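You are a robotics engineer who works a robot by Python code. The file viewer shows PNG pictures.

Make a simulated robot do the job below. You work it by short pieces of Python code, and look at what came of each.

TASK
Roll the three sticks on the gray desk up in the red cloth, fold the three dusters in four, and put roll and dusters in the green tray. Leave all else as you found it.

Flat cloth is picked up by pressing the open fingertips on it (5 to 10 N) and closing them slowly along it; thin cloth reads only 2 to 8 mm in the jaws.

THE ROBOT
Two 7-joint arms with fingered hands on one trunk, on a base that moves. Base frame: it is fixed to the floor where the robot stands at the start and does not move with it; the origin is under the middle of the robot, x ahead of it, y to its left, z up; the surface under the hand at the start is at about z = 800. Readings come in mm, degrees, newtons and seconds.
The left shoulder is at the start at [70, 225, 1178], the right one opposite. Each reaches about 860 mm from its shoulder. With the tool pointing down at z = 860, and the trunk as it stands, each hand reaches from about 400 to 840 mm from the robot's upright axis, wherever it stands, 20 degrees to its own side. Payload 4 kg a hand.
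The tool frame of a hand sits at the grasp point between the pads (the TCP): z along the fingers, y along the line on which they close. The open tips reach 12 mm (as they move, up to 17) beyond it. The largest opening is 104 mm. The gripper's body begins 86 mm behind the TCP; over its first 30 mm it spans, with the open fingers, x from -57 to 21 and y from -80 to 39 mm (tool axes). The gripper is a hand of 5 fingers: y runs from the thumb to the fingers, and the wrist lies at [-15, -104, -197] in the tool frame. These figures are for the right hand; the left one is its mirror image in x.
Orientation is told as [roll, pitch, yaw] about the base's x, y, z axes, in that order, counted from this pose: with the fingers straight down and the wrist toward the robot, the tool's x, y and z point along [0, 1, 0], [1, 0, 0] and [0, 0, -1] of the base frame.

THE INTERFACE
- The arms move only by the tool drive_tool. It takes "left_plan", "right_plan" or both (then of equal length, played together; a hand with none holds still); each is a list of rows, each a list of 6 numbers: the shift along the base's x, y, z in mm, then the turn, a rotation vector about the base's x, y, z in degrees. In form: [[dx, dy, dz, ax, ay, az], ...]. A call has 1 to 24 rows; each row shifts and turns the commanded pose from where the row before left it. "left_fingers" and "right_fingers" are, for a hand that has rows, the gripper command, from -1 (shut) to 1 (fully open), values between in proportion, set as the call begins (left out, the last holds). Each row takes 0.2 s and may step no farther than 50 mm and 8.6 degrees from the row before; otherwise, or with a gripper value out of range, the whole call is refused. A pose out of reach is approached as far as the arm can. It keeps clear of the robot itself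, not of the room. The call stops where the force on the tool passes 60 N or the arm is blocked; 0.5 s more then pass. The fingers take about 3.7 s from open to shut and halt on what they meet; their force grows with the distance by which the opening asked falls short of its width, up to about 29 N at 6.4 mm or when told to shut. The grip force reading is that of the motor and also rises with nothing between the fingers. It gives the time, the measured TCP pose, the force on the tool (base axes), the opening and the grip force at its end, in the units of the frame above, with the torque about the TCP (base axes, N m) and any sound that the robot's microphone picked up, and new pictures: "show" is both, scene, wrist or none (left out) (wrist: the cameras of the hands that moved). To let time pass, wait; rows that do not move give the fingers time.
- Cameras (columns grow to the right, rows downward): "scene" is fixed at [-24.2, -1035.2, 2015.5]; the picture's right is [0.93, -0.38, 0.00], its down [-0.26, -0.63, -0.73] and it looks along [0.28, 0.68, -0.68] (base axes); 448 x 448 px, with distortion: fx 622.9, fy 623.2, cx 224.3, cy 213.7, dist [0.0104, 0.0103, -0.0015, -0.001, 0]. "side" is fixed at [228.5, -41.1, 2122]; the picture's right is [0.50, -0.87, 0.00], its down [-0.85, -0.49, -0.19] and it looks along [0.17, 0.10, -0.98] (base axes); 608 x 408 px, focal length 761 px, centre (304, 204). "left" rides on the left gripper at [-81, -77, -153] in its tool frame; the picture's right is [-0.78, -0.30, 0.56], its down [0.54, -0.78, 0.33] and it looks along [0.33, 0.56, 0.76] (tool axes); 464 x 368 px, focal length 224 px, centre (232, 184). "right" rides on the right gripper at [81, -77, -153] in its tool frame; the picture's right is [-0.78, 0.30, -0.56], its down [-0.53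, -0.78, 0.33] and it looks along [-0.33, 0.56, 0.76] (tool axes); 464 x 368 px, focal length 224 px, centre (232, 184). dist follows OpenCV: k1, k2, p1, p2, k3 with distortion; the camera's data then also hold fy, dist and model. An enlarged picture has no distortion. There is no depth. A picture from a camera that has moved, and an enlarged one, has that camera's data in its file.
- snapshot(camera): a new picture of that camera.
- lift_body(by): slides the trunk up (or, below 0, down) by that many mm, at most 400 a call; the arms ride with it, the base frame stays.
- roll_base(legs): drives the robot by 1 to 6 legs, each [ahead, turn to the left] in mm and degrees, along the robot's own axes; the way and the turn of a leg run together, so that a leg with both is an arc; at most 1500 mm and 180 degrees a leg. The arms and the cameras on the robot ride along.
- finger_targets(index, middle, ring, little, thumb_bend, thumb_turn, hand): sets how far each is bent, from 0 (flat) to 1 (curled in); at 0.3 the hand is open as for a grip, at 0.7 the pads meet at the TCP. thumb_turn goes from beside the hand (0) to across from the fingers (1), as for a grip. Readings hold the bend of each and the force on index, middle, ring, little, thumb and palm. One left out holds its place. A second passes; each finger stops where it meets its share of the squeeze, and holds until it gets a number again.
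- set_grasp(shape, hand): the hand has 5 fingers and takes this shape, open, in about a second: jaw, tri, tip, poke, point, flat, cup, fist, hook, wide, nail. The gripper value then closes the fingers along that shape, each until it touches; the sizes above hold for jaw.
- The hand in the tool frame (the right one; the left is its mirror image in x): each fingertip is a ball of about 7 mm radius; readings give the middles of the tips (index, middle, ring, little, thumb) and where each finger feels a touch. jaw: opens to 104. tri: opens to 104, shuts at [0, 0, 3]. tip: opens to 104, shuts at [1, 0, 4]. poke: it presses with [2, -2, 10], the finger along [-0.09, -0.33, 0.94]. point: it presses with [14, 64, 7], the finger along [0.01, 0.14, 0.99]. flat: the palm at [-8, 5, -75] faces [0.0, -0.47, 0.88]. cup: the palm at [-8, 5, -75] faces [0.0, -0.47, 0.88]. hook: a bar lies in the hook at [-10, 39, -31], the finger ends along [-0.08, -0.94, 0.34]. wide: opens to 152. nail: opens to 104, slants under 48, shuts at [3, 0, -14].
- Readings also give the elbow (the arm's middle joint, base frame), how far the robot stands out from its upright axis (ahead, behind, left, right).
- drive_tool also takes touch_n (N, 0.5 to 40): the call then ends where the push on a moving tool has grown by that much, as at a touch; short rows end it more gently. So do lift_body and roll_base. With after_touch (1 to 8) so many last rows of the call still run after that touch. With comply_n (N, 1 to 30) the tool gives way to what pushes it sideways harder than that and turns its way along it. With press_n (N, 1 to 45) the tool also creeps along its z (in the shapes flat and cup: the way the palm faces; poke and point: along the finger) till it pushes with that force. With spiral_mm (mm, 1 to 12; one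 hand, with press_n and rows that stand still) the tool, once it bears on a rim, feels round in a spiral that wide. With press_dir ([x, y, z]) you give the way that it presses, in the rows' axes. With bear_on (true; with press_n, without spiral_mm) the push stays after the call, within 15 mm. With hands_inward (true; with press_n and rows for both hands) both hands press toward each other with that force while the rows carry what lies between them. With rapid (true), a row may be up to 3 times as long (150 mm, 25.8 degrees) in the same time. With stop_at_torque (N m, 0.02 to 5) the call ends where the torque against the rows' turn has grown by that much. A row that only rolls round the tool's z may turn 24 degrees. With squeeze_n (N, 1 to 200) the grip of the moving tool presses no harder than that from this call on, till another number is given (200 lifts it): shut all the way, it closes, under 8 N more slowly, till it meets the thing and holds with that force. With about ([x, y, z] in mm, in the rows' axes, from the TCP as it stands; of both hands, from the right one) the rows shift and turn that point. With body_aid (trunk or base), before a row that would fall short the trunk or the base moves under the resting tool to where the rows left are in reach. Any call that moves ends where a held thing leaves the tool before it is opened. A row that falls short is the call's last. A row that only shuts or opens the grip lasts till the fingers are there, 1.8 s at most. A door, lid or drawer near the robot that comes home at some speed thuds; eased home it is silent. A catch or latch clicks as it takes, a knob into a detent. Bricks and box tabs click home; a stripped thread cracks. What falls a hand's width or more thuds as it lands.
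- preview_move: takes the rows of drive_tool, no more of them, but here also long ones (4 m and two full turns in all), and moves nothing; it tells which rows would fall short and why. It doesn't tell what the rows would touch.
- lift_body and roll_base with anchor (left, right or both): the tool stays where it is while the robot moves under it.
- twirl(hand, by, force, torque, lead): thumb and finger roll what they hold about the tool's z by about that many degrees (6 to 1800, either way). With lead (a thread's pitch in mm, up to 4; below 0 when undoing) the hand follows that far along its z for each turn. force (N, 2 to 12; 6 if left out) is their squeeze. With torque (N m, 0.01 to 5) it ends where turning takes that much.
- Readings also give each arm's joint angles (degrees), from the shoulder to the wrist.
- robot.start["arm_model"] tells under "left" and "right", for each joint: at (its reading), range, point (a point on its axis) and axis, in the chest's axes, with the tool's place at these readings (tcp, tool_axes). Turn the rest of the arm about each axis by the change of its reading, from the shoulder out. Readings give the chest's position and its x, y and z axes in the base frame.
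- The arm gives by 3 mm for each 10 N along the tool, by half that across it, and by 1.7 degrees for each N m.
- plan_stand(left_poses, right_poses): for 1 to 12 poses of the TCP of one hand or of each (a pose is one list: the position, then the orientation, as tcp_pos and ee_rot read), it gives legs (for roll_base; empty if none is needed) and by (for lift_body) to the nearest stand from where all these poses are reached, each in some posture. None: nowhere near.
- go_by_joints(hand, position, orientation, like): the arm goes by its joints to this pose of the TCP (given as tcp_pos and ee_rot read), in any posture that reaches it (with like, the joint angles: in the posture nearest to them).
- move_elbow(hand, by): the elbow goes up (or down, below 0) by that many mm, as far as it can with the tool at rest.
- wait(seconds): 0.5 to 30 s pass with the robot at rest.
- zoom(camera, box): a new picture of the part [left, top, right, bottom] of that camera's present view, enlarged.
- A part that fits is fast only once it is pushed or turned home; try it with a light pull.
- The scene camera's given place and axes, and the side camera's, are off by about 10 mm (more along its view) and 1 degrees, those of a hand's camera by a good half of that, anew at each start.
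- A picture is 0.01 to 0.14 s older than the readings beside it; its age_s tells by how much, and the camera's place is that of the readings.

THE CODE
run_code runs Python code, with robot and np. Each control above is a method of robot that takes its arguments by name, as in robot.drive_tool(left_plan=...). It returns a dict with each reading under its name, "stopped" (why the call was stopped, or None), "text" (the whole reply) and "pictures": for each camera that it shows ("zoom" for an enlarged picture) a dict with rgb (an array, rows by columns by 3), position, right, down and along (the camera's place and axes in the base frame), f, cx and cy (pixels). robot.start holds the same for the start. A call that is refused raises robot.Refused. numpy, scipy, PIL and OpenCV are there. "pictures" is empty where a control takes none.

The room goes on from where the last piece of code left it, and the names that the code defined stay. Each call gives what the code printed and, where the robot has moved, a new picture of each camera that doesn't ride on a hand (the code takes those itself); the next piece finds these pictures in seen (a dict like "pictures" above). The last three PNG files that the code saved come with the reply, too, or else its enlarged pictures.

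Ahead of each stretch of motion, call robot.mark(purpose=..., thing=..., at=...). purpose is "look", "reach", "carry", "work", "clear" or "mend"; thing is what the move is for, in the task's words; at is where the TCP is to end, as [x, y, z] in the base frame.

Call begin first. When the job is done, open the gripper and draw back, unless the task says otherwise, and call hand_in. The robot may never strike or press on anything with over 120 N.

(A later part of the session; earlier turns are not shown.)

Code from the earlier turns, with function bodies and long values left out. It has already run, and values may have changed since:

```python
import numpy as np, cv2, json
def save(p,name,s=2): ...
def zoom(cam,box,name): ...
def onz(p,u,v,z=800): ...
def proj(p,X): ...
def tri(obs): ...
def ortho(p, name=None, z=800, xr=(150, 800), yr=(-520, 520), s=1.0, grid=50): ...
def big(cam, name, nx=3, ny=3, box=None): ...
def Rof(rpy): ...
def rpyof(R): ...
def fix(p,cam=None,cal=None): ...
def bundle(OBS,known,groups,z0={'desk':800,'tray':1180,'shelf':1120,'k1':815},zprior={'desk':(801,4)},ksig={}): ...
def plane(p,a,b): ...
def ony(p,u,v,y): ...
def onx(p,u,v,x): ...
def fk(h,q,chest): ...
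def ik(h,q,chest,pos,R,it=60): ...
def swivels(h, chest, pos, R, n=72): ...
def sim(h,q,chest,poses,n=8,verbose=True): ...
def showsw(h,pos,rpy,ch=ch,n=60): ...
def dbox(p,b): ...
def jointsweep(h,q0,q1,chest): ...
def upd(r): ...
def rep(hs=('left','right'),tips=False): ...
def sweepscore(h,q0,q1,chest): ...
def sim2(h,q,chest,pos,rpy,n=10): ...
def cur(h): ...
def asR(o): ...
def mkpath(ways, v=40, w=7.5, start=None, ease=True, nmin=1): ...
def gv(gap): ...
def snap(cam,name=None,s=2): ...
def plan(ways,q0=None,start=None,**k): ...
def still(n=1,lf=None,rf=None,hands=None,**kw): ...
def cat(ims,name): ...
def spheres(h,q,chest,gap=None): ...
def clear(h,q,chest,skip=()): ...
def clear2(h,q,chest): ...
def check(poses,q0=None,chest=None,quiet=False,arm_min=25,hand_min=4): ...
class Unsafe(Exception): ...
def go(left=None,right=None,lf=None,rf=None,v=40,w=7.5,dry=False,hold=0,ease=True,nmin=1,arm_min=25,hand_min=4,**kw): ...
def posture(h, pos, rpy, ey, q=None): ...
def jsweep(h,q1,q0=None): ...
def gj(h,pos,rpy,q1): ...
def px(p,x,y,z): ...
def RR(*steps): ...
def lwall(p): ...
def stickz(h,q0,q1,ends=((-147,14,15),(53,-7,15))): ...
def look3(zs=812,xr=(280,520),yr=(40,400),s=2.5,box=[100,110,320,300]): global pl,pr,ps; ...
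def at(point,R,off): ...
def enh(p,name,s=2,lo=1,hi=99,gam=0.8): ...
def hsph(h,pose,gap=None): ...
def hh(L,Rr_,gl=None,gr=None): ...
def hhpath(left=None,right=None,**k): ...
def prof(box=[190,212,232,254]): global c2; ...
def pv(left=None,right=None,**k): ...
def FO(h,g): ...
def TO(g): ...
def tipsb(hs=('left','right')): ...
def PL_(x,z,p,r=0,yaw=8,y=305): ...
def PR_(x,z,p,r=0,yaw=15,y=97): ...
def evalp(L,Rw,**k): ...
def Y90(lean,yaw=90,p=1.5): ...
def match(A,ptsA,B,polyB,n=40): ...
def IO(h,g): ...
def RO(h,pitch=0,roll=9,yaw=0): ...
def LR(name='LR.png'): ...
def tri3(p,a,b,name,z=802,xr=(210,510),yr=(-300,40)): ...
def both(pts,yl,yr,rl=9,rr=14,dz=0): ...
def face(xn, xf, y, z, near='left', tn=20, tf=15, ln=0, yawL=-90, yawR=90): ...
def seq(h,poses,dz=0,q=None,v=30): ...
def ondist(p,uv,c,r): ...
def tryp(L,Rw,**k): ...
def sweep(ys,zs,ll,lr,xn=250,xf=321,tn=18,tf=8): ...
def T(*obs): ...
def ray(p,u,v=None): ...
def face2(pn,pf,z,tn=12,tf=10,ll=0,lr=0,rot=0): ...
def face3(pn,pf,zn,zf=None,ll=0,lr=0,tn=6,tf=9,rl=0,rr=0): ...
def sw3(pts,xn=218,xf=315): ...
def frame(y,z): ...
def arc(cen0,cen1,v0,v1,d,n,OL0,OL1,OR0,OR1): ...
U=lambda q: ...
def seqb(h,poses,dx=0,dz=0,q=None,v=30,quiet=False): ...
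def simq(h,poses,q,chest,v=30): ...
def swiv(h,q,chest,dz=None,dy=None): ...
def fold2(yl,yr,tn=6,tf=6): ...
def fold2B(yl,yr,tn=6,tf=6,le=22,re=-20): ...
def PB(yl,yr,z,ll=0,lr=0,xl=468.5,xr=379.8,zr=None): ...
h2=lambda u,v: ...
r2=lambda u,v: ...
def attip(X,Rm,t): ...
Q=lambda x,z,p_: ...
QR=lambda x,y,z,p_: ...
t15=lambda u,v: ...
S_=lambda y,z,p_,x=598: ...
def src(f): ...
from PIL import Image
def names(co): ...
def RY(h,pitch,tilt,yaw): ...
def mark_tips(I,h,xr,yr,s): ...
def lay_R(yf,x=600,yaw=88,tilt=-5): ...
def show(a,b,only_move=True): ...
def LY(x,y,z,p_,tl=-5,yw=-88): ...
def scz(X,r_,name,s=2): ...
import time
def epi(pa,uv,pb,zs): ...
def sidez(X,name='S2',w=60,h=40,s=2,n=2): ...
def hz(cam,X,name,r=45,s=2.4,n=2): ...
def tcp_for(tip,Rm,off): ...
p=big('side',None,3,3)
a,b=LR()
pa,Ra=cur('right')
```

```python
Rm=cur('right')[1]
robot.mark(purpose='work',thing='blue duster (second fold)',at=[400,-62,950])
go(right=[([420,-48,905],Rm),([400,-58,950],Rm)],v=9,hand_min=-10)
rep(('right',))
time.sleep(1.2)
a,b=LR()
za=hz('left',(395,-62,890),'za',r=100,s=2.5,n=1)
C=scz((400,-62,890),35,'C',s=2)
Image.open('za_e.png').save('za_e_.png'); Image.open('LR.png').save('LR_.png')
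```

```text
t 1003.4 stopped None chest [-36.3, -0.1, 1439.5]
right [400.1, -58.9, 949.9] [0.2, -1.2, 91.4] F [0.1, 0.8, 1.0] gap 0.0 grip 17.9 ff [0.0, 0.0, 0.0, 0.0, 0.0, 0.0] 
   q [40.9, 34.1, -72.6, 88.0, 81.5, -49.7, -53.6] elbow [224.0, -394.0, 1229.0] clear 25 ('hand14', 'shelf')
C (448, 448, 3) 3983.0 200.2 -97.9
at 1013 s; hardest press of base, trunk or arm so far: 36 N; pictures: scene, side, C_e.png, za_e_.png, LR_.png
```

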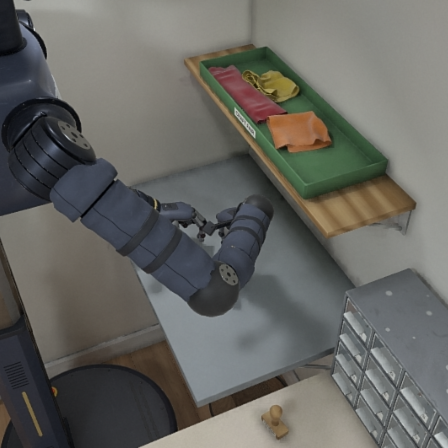

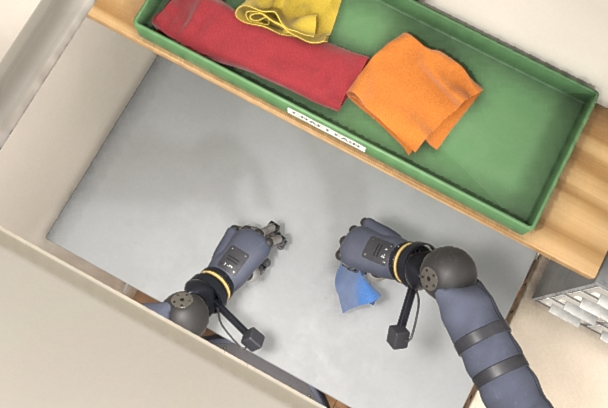

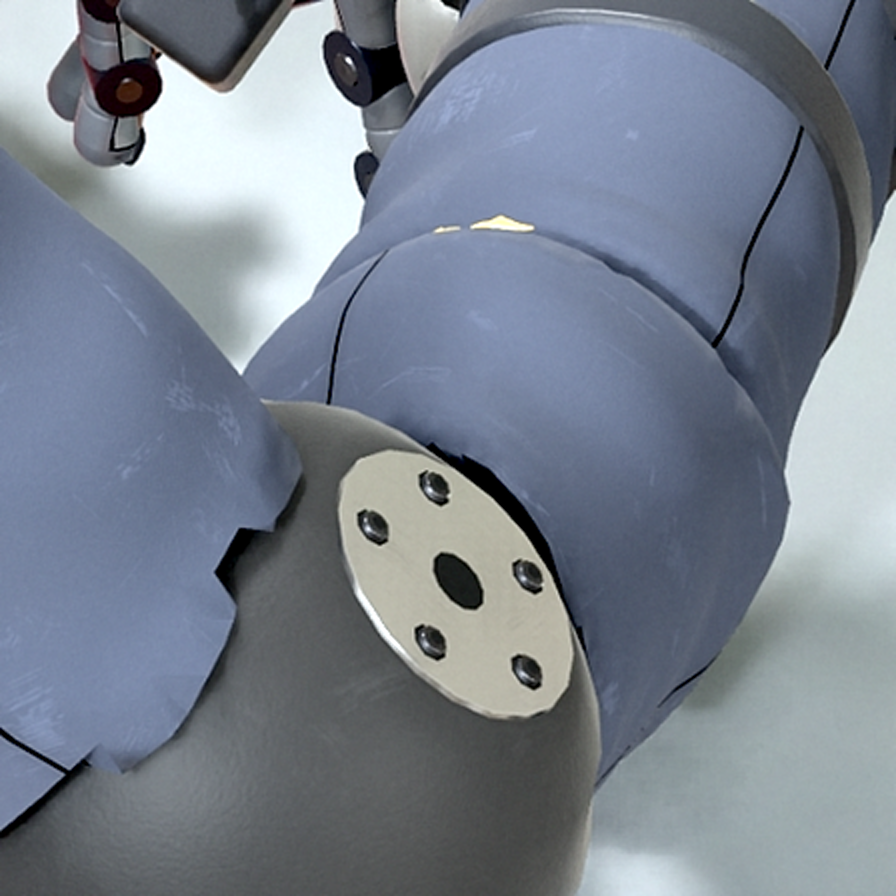

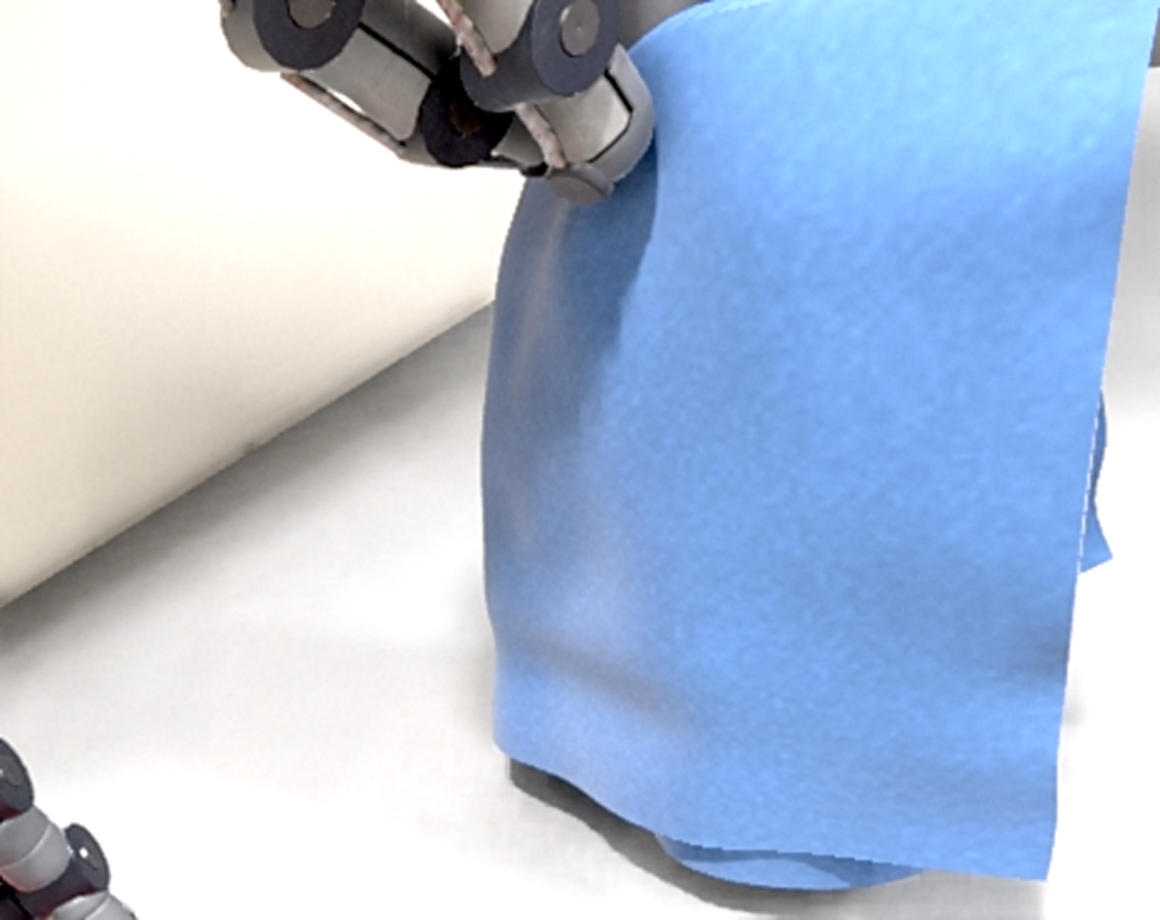

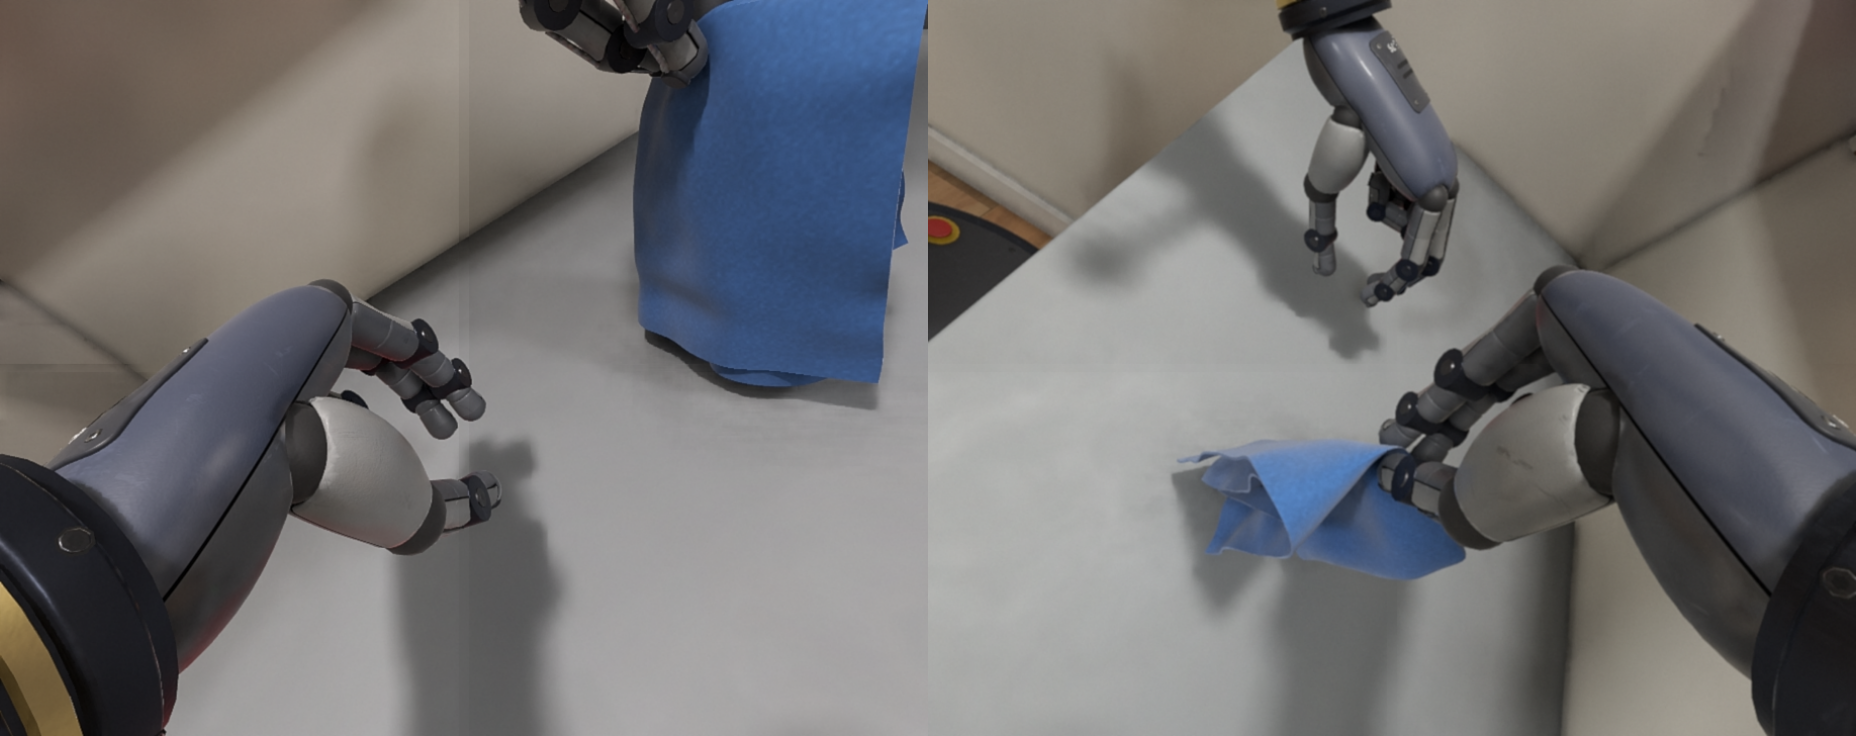

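```python
zb=hz('right',(365,-65,890),'zb',r=55,s=2.6,n=2)
S2=sidez((365,-65,890),w=42,h=28,s=2,n=2)
za=big('left','za',2,2,box=[300,60,464,220]); enh(za,'za_e',s=1.4)
```

```text
at 1024 s; hardest press of base, trunk or arm so far: 36 N; pictures: S2_e.png, za.png, za_e.png
```

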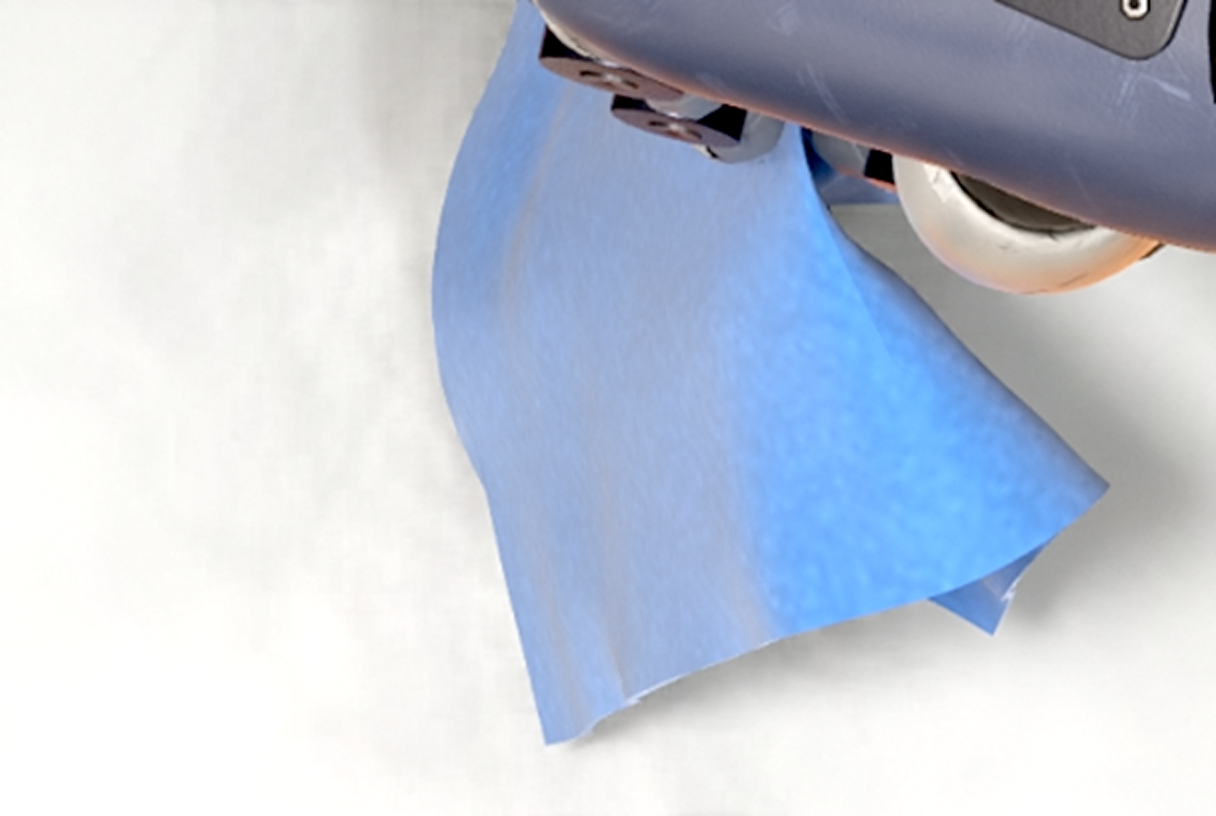

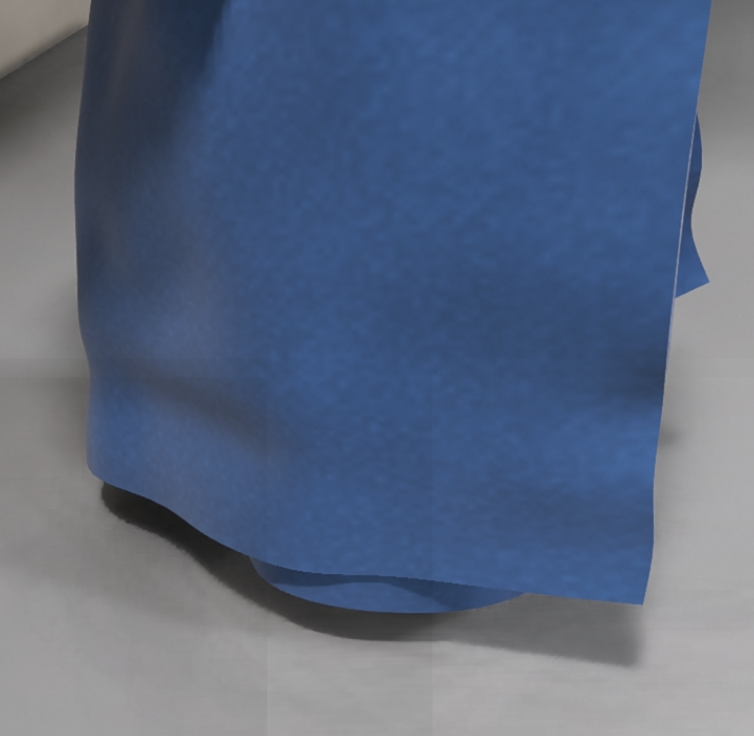

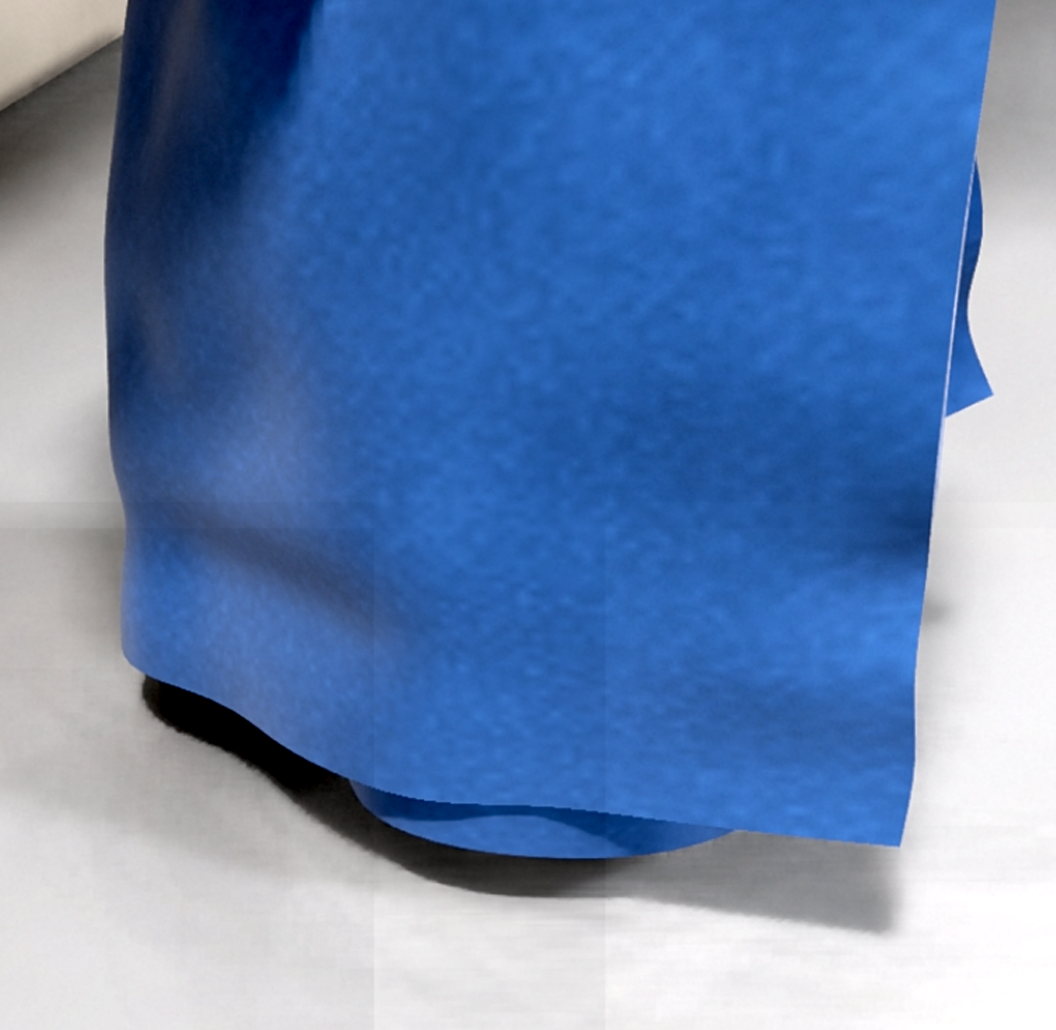

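```python
zb=hz('right',(365,-65,890),'zb',r=55,s=2.6,n=2)
b=big('right',None,2,2); a=big('left',None,2,2)
```

```text
at 1026 s; hardest press of base, trunk or arm so far: 36 N; pictures: zb_e.png
```

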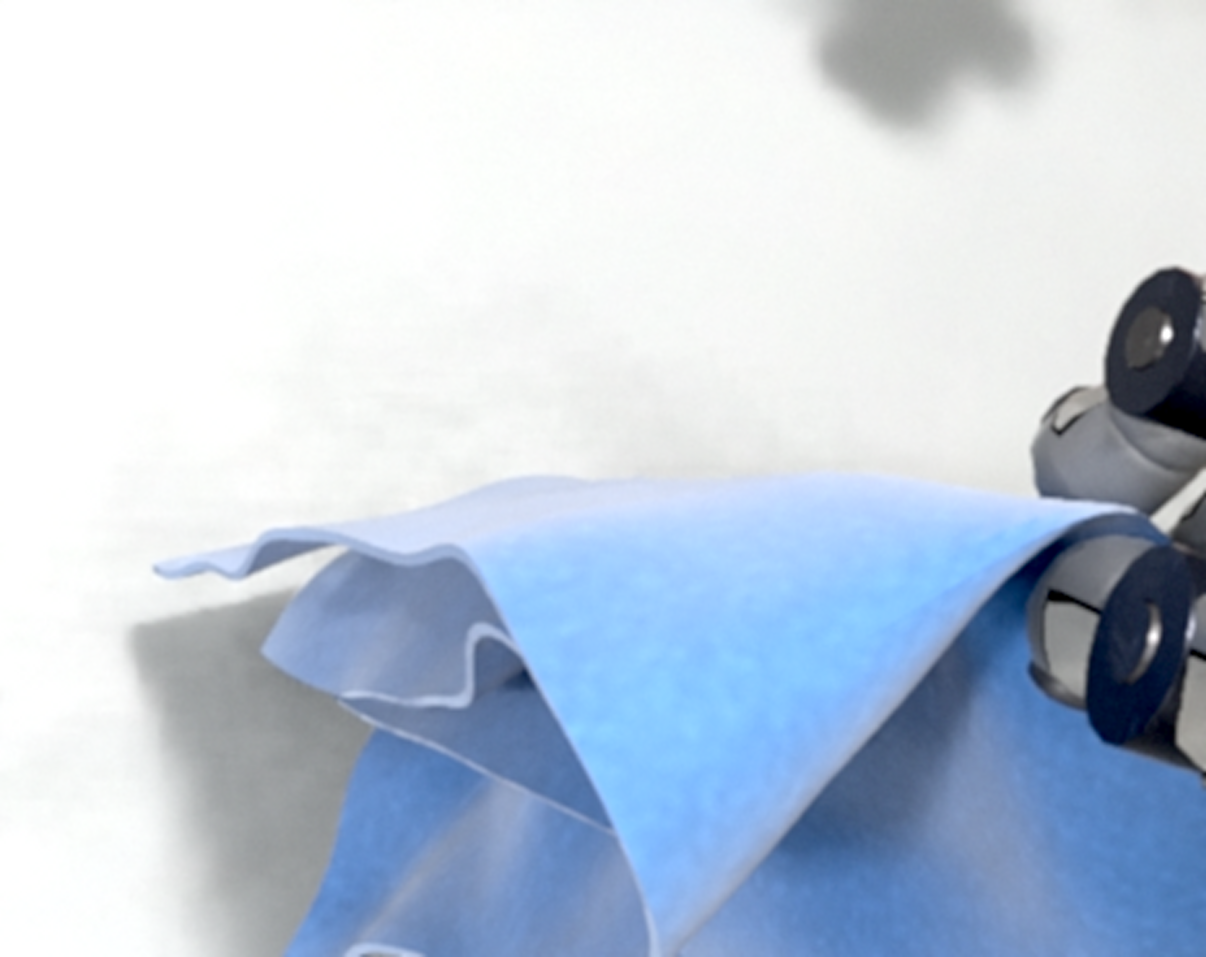

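```python
acc=[np.asarray(robot.zoom(camera='right',box=[115,205,235,300])['pictures']['zoom']['rgb']).astype(float) for i in range(3)]
zb=robot.zoom(camera='right',box=[115,205,235,300])['pictures']['zoom']; zb['cam']='right'; zb['rgb']=np.mean(acc,0)
enh(zb,'zb_e',s=3,lo=0.3,hi=60,gam=0.9)
```

```text
at 1026 s; hardest press of base, trunk or arm so far: 36 N; pictures: zb_e.png
```

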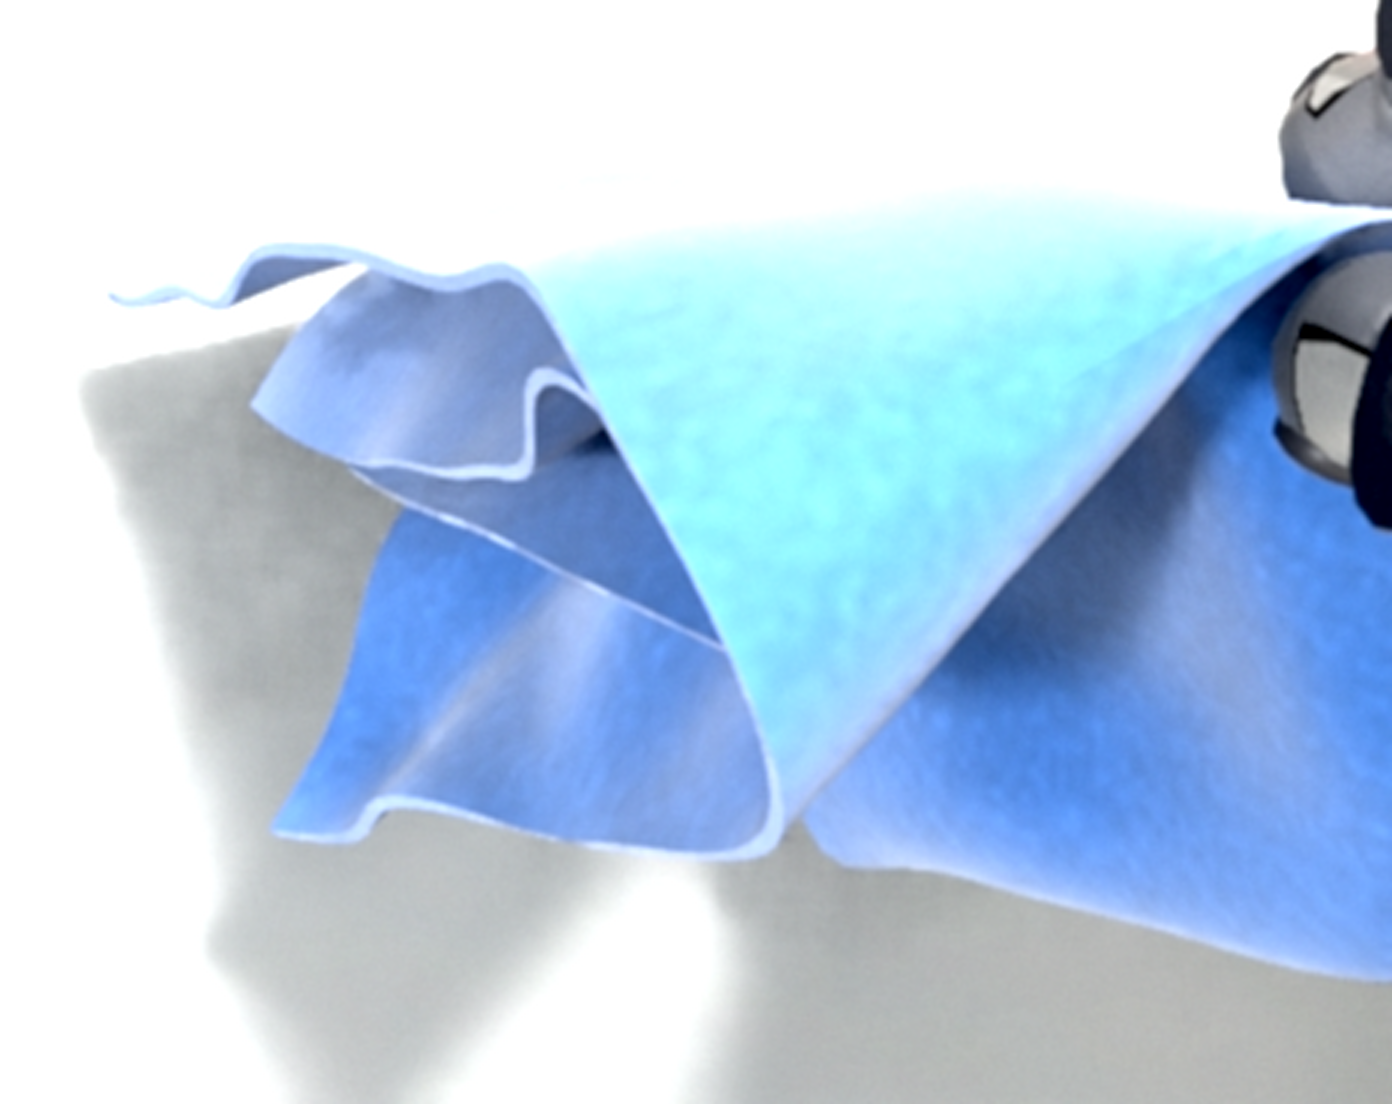

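```python
print('outer +y near',T((a,(878,381)),(zb,(110/3,296/3)),(S2,(547/2,743/2))))
print('outer -y near',T((a,(907,243)),(zb,(273/3,831/3)),(S2,(994/2,633/2))))
print('ridge end',T((zb,(780/3,830/3)),(S2,(1108/2,486/2))))
for nm,pic,uv in (('inner+y',zb,(253/3,405/3)),('inner-y',zb,(350/3,468/3)),('far+y bottom',a,(643,327)),('inner low',a,(765,387)),('far -y',b,(1465-928,555)),('far -y2',b,(1410-928,579))):
    o,d=ray(pic,uv); print(nm,[ (o+d*(z-o[2])/d[2]).round(0).tolist() for z in (810,825,840,860)])
tipsb(('right',))
```

```text
outer +y near (array([334.3, -78.1, 823.6]), [0.7, 1.1, 0.4])
outer -y near (array([ 368.6, -116.4,  846.4]), [0.7, 1.0, 0.5])
ridge end (array([ 379.4, -115. ,  930.8]), [0.4, 0.4])
inner+y [[352.0, -78.0, 810.0], [350.0, -82.0, 825.0], [348.0, -85.0, 840.0], [346.0, -90.0, 860.0]]
inner-y [[364.0, -79.0, 810.0], [361.0, -83.0, 825.0], [359.0, -86.0, 840.0], [356.0, -91.0, 860.0]]
far+y bottom [[434.0, -29.0, 810.0], [418.0, -25.0, 825.0], [403.0, -21.0, 840.0], [382.0, -16.0, 860.0]]
inner low [[362.0, -53.0, 810.0], [352.0, -47.0, 825.0], [342.0, -41.0, 840.0], [329.0, -33.0, 860.0]]
far -y [[557.0, -36.0, 810.0], [544.0, -42.0, 825.0], [532.0, -48.0, 840.0], [515.0, -56.0, 860.0]]
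far -y2 [[513.0, -72.0, 810.0], [503.0, -76.0, 825.0], [492.0, -80.0, 840.0], [479.0, -85.0, 860.0]]
right [[392.8, -60.8, 947.4], [410.7, -62.5, 948.2], [425.3, -63.8, 1016.1], [437.5, -64.8, 1020.6], [399.8, -75.4, 947.2]]
at 1026 s; hardest press of base, trunk or arm so far: 36 N; pictures: none, as the robot has not moved
```

```python
Wr=[((362,-92,985),RO('right',-1,-2,90)),((338,-155,1080),RO('right',0,-5,86)),((335,-205,1205),RO('right',2,-7,80)),((372,-232,1335),RO('right',6,-7,75)),((455,-232,1388),RO('right',10,-5,72)),((545,-218,1388),RO('right',13,-3,70)),((592,-208,1376),RO('right',15,-2,70))]
seq('right',Wr); print(evalp(None,Wr,v=22)); 
rows,poses=mkpath({'right':Wr},v=22); print(len(rows['right']))
```

```text
right [362 -92 985] q [ 39.  45. -72. 104.  76. -48. -45.] elb [ 193. -445. 1251.] err 0.0 mg 40 arm 72 ('fore0.8', 'shelf') hand 32 ('hand14', 'shelf')
   right [ 338 -155 1080] q [ 41.  63. -67. 124.  78. -50. -37.] elb [ 150. -510. 1319.] err 0.0 mg 20 arm 116 ('fore0.8', 'shelf') hand 76 ('hand14', 'shelf')
   right [ 335 -205 1205] q [ 52.  76. -56. 134.  92. -59. -30.] elb [ 115. -542. 1390.] err 0.0 mg 10 arm 182 ('fore0.8', 'shelf') hand 95 ('hand8', 'shelf')
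   right [ 372 -232 1335] q [ 72.  69. -47. 124. 104. -83. -22.] elb [ 164. -528. 1410.] err 0.0 mg 10 arm 268 ('fore0.8', 'shelf') hand 105 ('hand3', 'tray_f')
   right [ 455 -232 1388] q [ 83.  52. -51. 102. 100. -97. -23.] elb [ 247. -477. 1428.] err 0.0 mg 18 arm 266 ('fore0.8', 'bwall') hand 133 ('hand2', 'tray_r')
   right [ 545 -218 1388] q [  89.   38.  -57.   77.   92. -100.  -31.] elb [ 304. -416. 1445.] err 0.0 mg 15 arm 178 ('fore0.8', 'bwall') hand 90 ('hand8', 'bwall')
   right [ 592 -208 1376] q [ 91.  30. -60.  61.  89. -99. -38.] elb [ 329. -373. 1457.] err 0.0 mg 16 arm 132 ('fore0.8', 'bwall') hand 41 ('hand8', 'bwall')
{'right': (75, 34, -373, 10, np.float64(0.0))}
33
at 1026 s; hardest press of base, trunk or arm so far: 36 N; pictures: none, as the robot has not moved
```

```python
robot.mark(purpose='carry',thing='blue duster',at=[592,-208,1376])
r=go(None,Wr,v=20,w=5)
rep(('right',))
time.sleep(2.5)
b=big('right','bR',2,2)
C=scz((592,-208,1290),42,'C',s=2)
S2=sidez((585,-205,1290),w=75,h=50,s=2,n=1)
Image.open('bR.png').save('bR_.png')
```

```text
t 1034.7 stopped None chest [-36.0, 0.3, 1438.7]
right [592.0, -207.1, 1375.6] [-1.8, 15.2, 70.4] F [0.0, -1.6, 0.8] gap 0.0 grip 18.2 ff [0.0, 0.0, 0.0, 0.1, 0.1, 0.0] 
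   q [92.0, 29.5, -61.1, 60.8, 89.4, -99.0, -38.6] elbow [329.0, -372.0, 1459.0] clear 41 ('hand8', 'bwall')
C (448, 448, 3) 3320.6 -424.7 589.3
at 1036 s; hardest press of base, trunk or arm so far: 36 N; pictures: scene, side, C_e.png, S2_e.png, bR_.png
```

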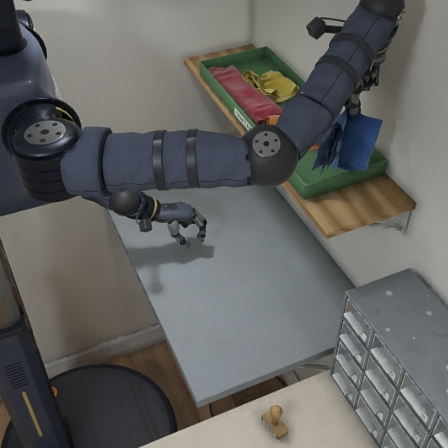

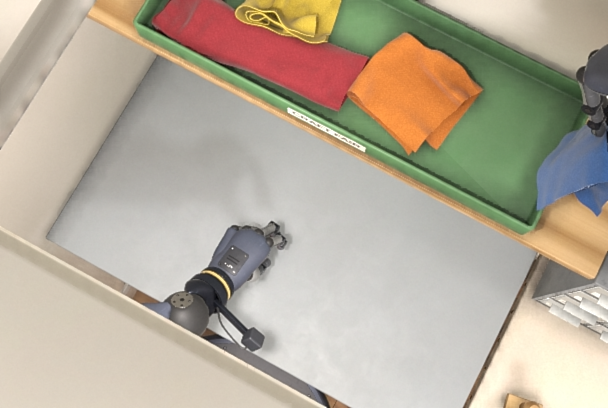

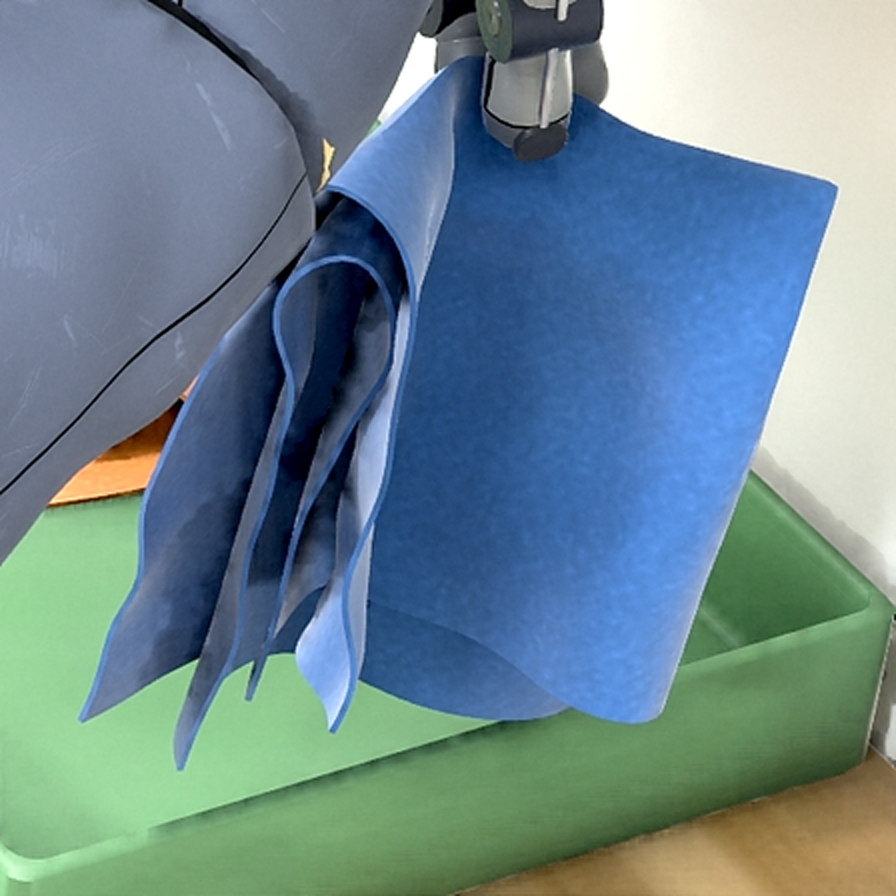

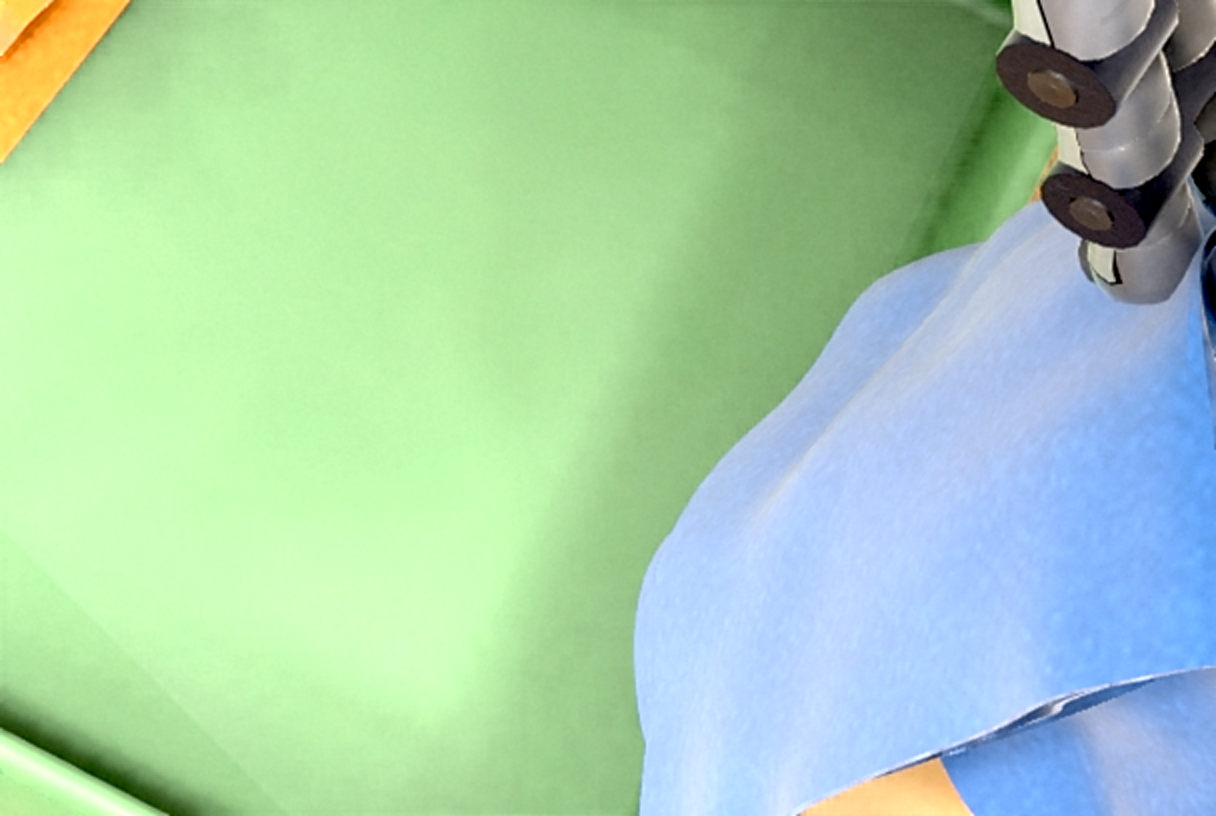

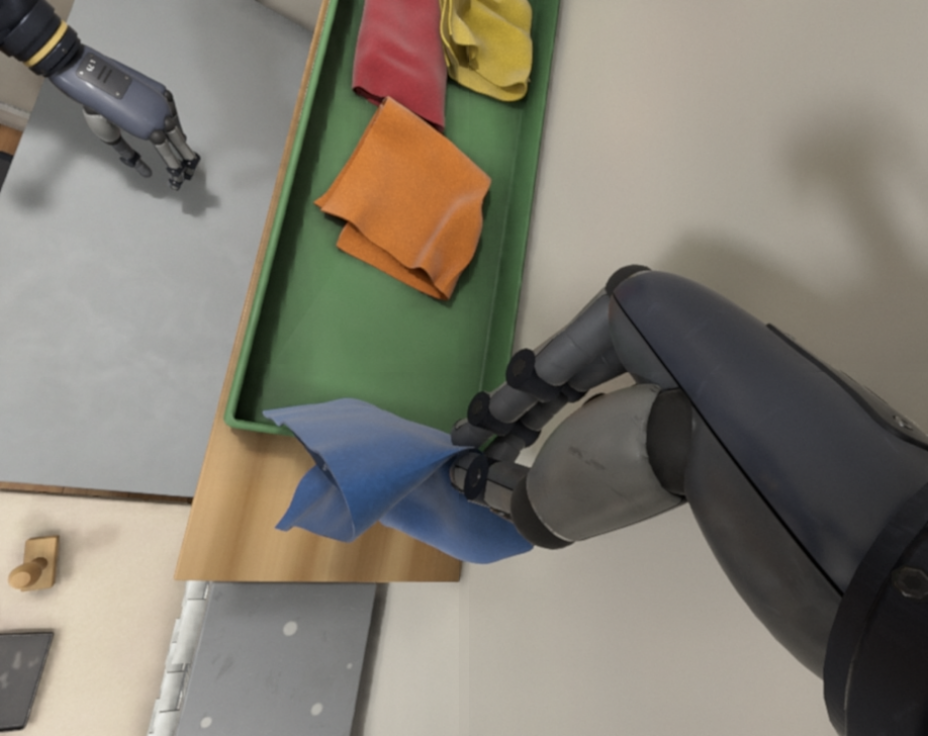

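```python
C2=lambda u,v:(C,(u/2,v/2))
print('outer +y near',T(C2(82,720),(b,(263,413))))
print('outer -y near',T(C2(333,731),(b,(277,527))))
print('ridge end',T(C2(345,195),(b,(350,541))))
print('far top',T(C2(835,185),(b,(531,549))))
print('far bottom',T(C2(655,720),(b,(480,562))),T(C2(655,720),(b,(440,551))),T(C2(655,720),(b,(383,523))))
for nm,pic,uv in (('inner+y',C,(90,384)),('inner-y',C,(125,350)),('inner low',C,(260,360)),('far bottom',C,(327,360)),('outerhem',C,(190,304)),('b top',b,(350,399)),('S left',S2,(637/2,640/2)),('S mid',S2,(870/2,290/2)),('S far',S2,(980/2,245/2))):
    o,d=ray(pic,uv); print(nm,[ (o+d*(z-o[2])/d[2]).round(0).tolist() for z in (1235,1250,1265,1280)])
tipsb(('right',))
```

```text
outer +y near (array([ 516.6, -209.8, 1252.6]), [0.2, 0.2])
outer -y near (array([ 533.3, -265.7, 1284.9]), [0.0, 0.0])
ridge end (array([ 537.3, -247.3, 1386.9]), [3.4, 3.4])
far top (array([ 632.5, -252.1, 1364.7]), [0.1, 0.1])
far bottom (array([ 625. , -271.3, 1283.3]), [28.6, 28.6]) (array([ 616.1, -270.2, 1274.3]), [16.2, 16.2]) (array([ 600.7, -264.4, 1263.5]), [3.3, 3.3])
inner+y [[539.0, -211.0, 1235.0], [528.0, -227.0, 1250.0], [517.0, -243.0, 1265.0], [507.0, -259.0, 1280.0]]
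inner-y [[561.0, -198.0, 1235.0], [550.0, -215.0, 1250.0], [539.0, -231.0, 1265.0], [528.0, -247.0, 1280.0]]
inner low [[605.0, -225.0, 1235.0], [593.0, -240.0, 1250.0], [581.0, -256.0, 1265.0], [569.0, -271.0, 1280.0]]
far bottom [[628.0, -235.0, 1235.0], [616.0, -250.0, 1250.0], [603.0, -266.0, 1265.0], [591.0, -281.0, 1280.0]]
outerhem [[599.0, -184.0, 1235.0], [587.0, -200.0, 1250.0], [575.0, -216.0, 1265.0], [563.0, -233.0, 1280.0]]
b top [[569.0, -190.0, 1235.0], [565.0, -191.0, 1250.0], [561.0, -193.0, 1265.0], [557.0, -194.0, 1280.0]]
S left [[557.0, -196.0, 1235.0], [551.0, -193.0, 1250.0], [546.0, -191.0, 1265.0], [540.0, -188.0, 1280.0]]
S mid [[623.0, -203.0, 1235.0], [616.0, -200.0, 1250.0], [609.0, -198.0, 1265.0], [603.0, -195.0, 1280.0]]
S far [[637.0, -214.0, 1235.0], [630.0, -212.0, 1250.0], [623.0, -209.0, 1265.0], [616.0, -206.0, 1280.0]]
right [[584.4, -207.0, 1373.4], [600.6, -214.5, 1375.4], [618.0, -201.9, 1441.5], [629.4, -205.8, 1446.6], [587.1, -221.3, 1377.7]]
at 1036 s; hardest press of base, trunk or arm so far: 36 N; pictures: none, as the robot has not moved
```

```python
S_=lambda x,y,z,p_,ya,ro=-2:((x,y,z),RO('right',p_,ro,ya))
W1=[S_(599,-192,1358,17,71),S_(602,-191,1340,20,73),S_(602,-190,1325,23,75),S_(602,-165,1314,26,78)]
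W2=[S_(600,-138,1290,25,82),S_(598,-112,1255,20,86),S_(596,-98,1222,12,89)]
seq('right',W1+W2)
robot.mark(purpose='carry',thing='blue duster',at=[596,-98,1222])
r=go(None,W1,v=9,w=4,hand_min=0)
rep(('right',))
time.sleep(1)
b=big('right','bR',2,2)
C=scz((592,-190,1250),36,'C',s=2)
S2=sidez((585,-180,1240),w=85,h=57,s=2,n=1)
Image.open('bR.png').save('bR_.png')
```

```text
right [ 599 -192 1358] q [ 91.  27. -63.  59.  88. -98. -39.] elb [ 336. -358. 1454.] err 0.0 mg 17 arm 123 ('fore0.8', 'bwall') hand 34 ('hand8', 'bwall')
   right [ 602 -191 1340] q [ 91.  25. -64.  58.  86. -98. -41.] elb [ 340. -349. 1451.] err 0.0 mg 17 arm 116 ('fore0.8', 'bwall') hand 31 ('hand8', 'bwall')
   right [ 602 -190 1325] q [ 90.  24. -66.  57.  85. -98. -43.] elb [ 343. -343. 1447.] err 0.0 mg 17 arm 112 ('fore0.8', 'bwall') hand 32 ('hand8', 'bwall')
   right [ 602 -165 1314] q [ 90.  20. -68.  55.  84. -99. -44.] elb [ 350. -320. 1446.] err 0.0 mg 16 arm 108 ('fore0.8', 'bwall') hand 34 ('hand8', 'bwall')
   right [ 600 -138 1290] q [ 88.  18. -68.  57.  84. -96. -46.] elb [ 353. -311. 1433.] err 0.0 mg 17 arm 108 ('fore0.8', 'bwall') hand 37 ('hand8', 'bwall')
   right [ 598 -112 1255] q [ 83.  18. -67.  59.  85. -91. -48.] elb [ 352. -311. 1408.] err 0.0 mg 21 arm 110 ('fore0.8', 'bwall') hand 43 ('hand8', 'bwall')
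   right [ 596  -98 1222] q [ 78.  20. -64.  61.  88. -86. -53.] elb [ 344. -321. 1379.] err 0.0 mg 27 arm 112 ('fore0.8', 'bwall') hand 17 ('hand1', 'floor')
t 1038.8 stopped None chest [-36.3, -0.1, 1438.7]
right [601.9, -165.5, 1314.0] [-2.4, 25.9, 77.6] F [-0.7, -1.4, 0.8] gap 0.0 grip 18.1 ff [0.0, 0.0, 0.1, 0.1, 0.0, 0.1] 
   q [89.5, 20.1, -67.1, 56.0, 82.8, -99.0, -43.8] elbow [350.0, -322.0, 1444.0] clear 34 ('hand8', 'bwall')
C (448, 448, 3) 3871.4 -488.9 581.9
at 1039 s; hardest press of base, trunk or arm so far: 36 N; pictures: scene, side, C_e.png, S2_e.png, bR_.png
```

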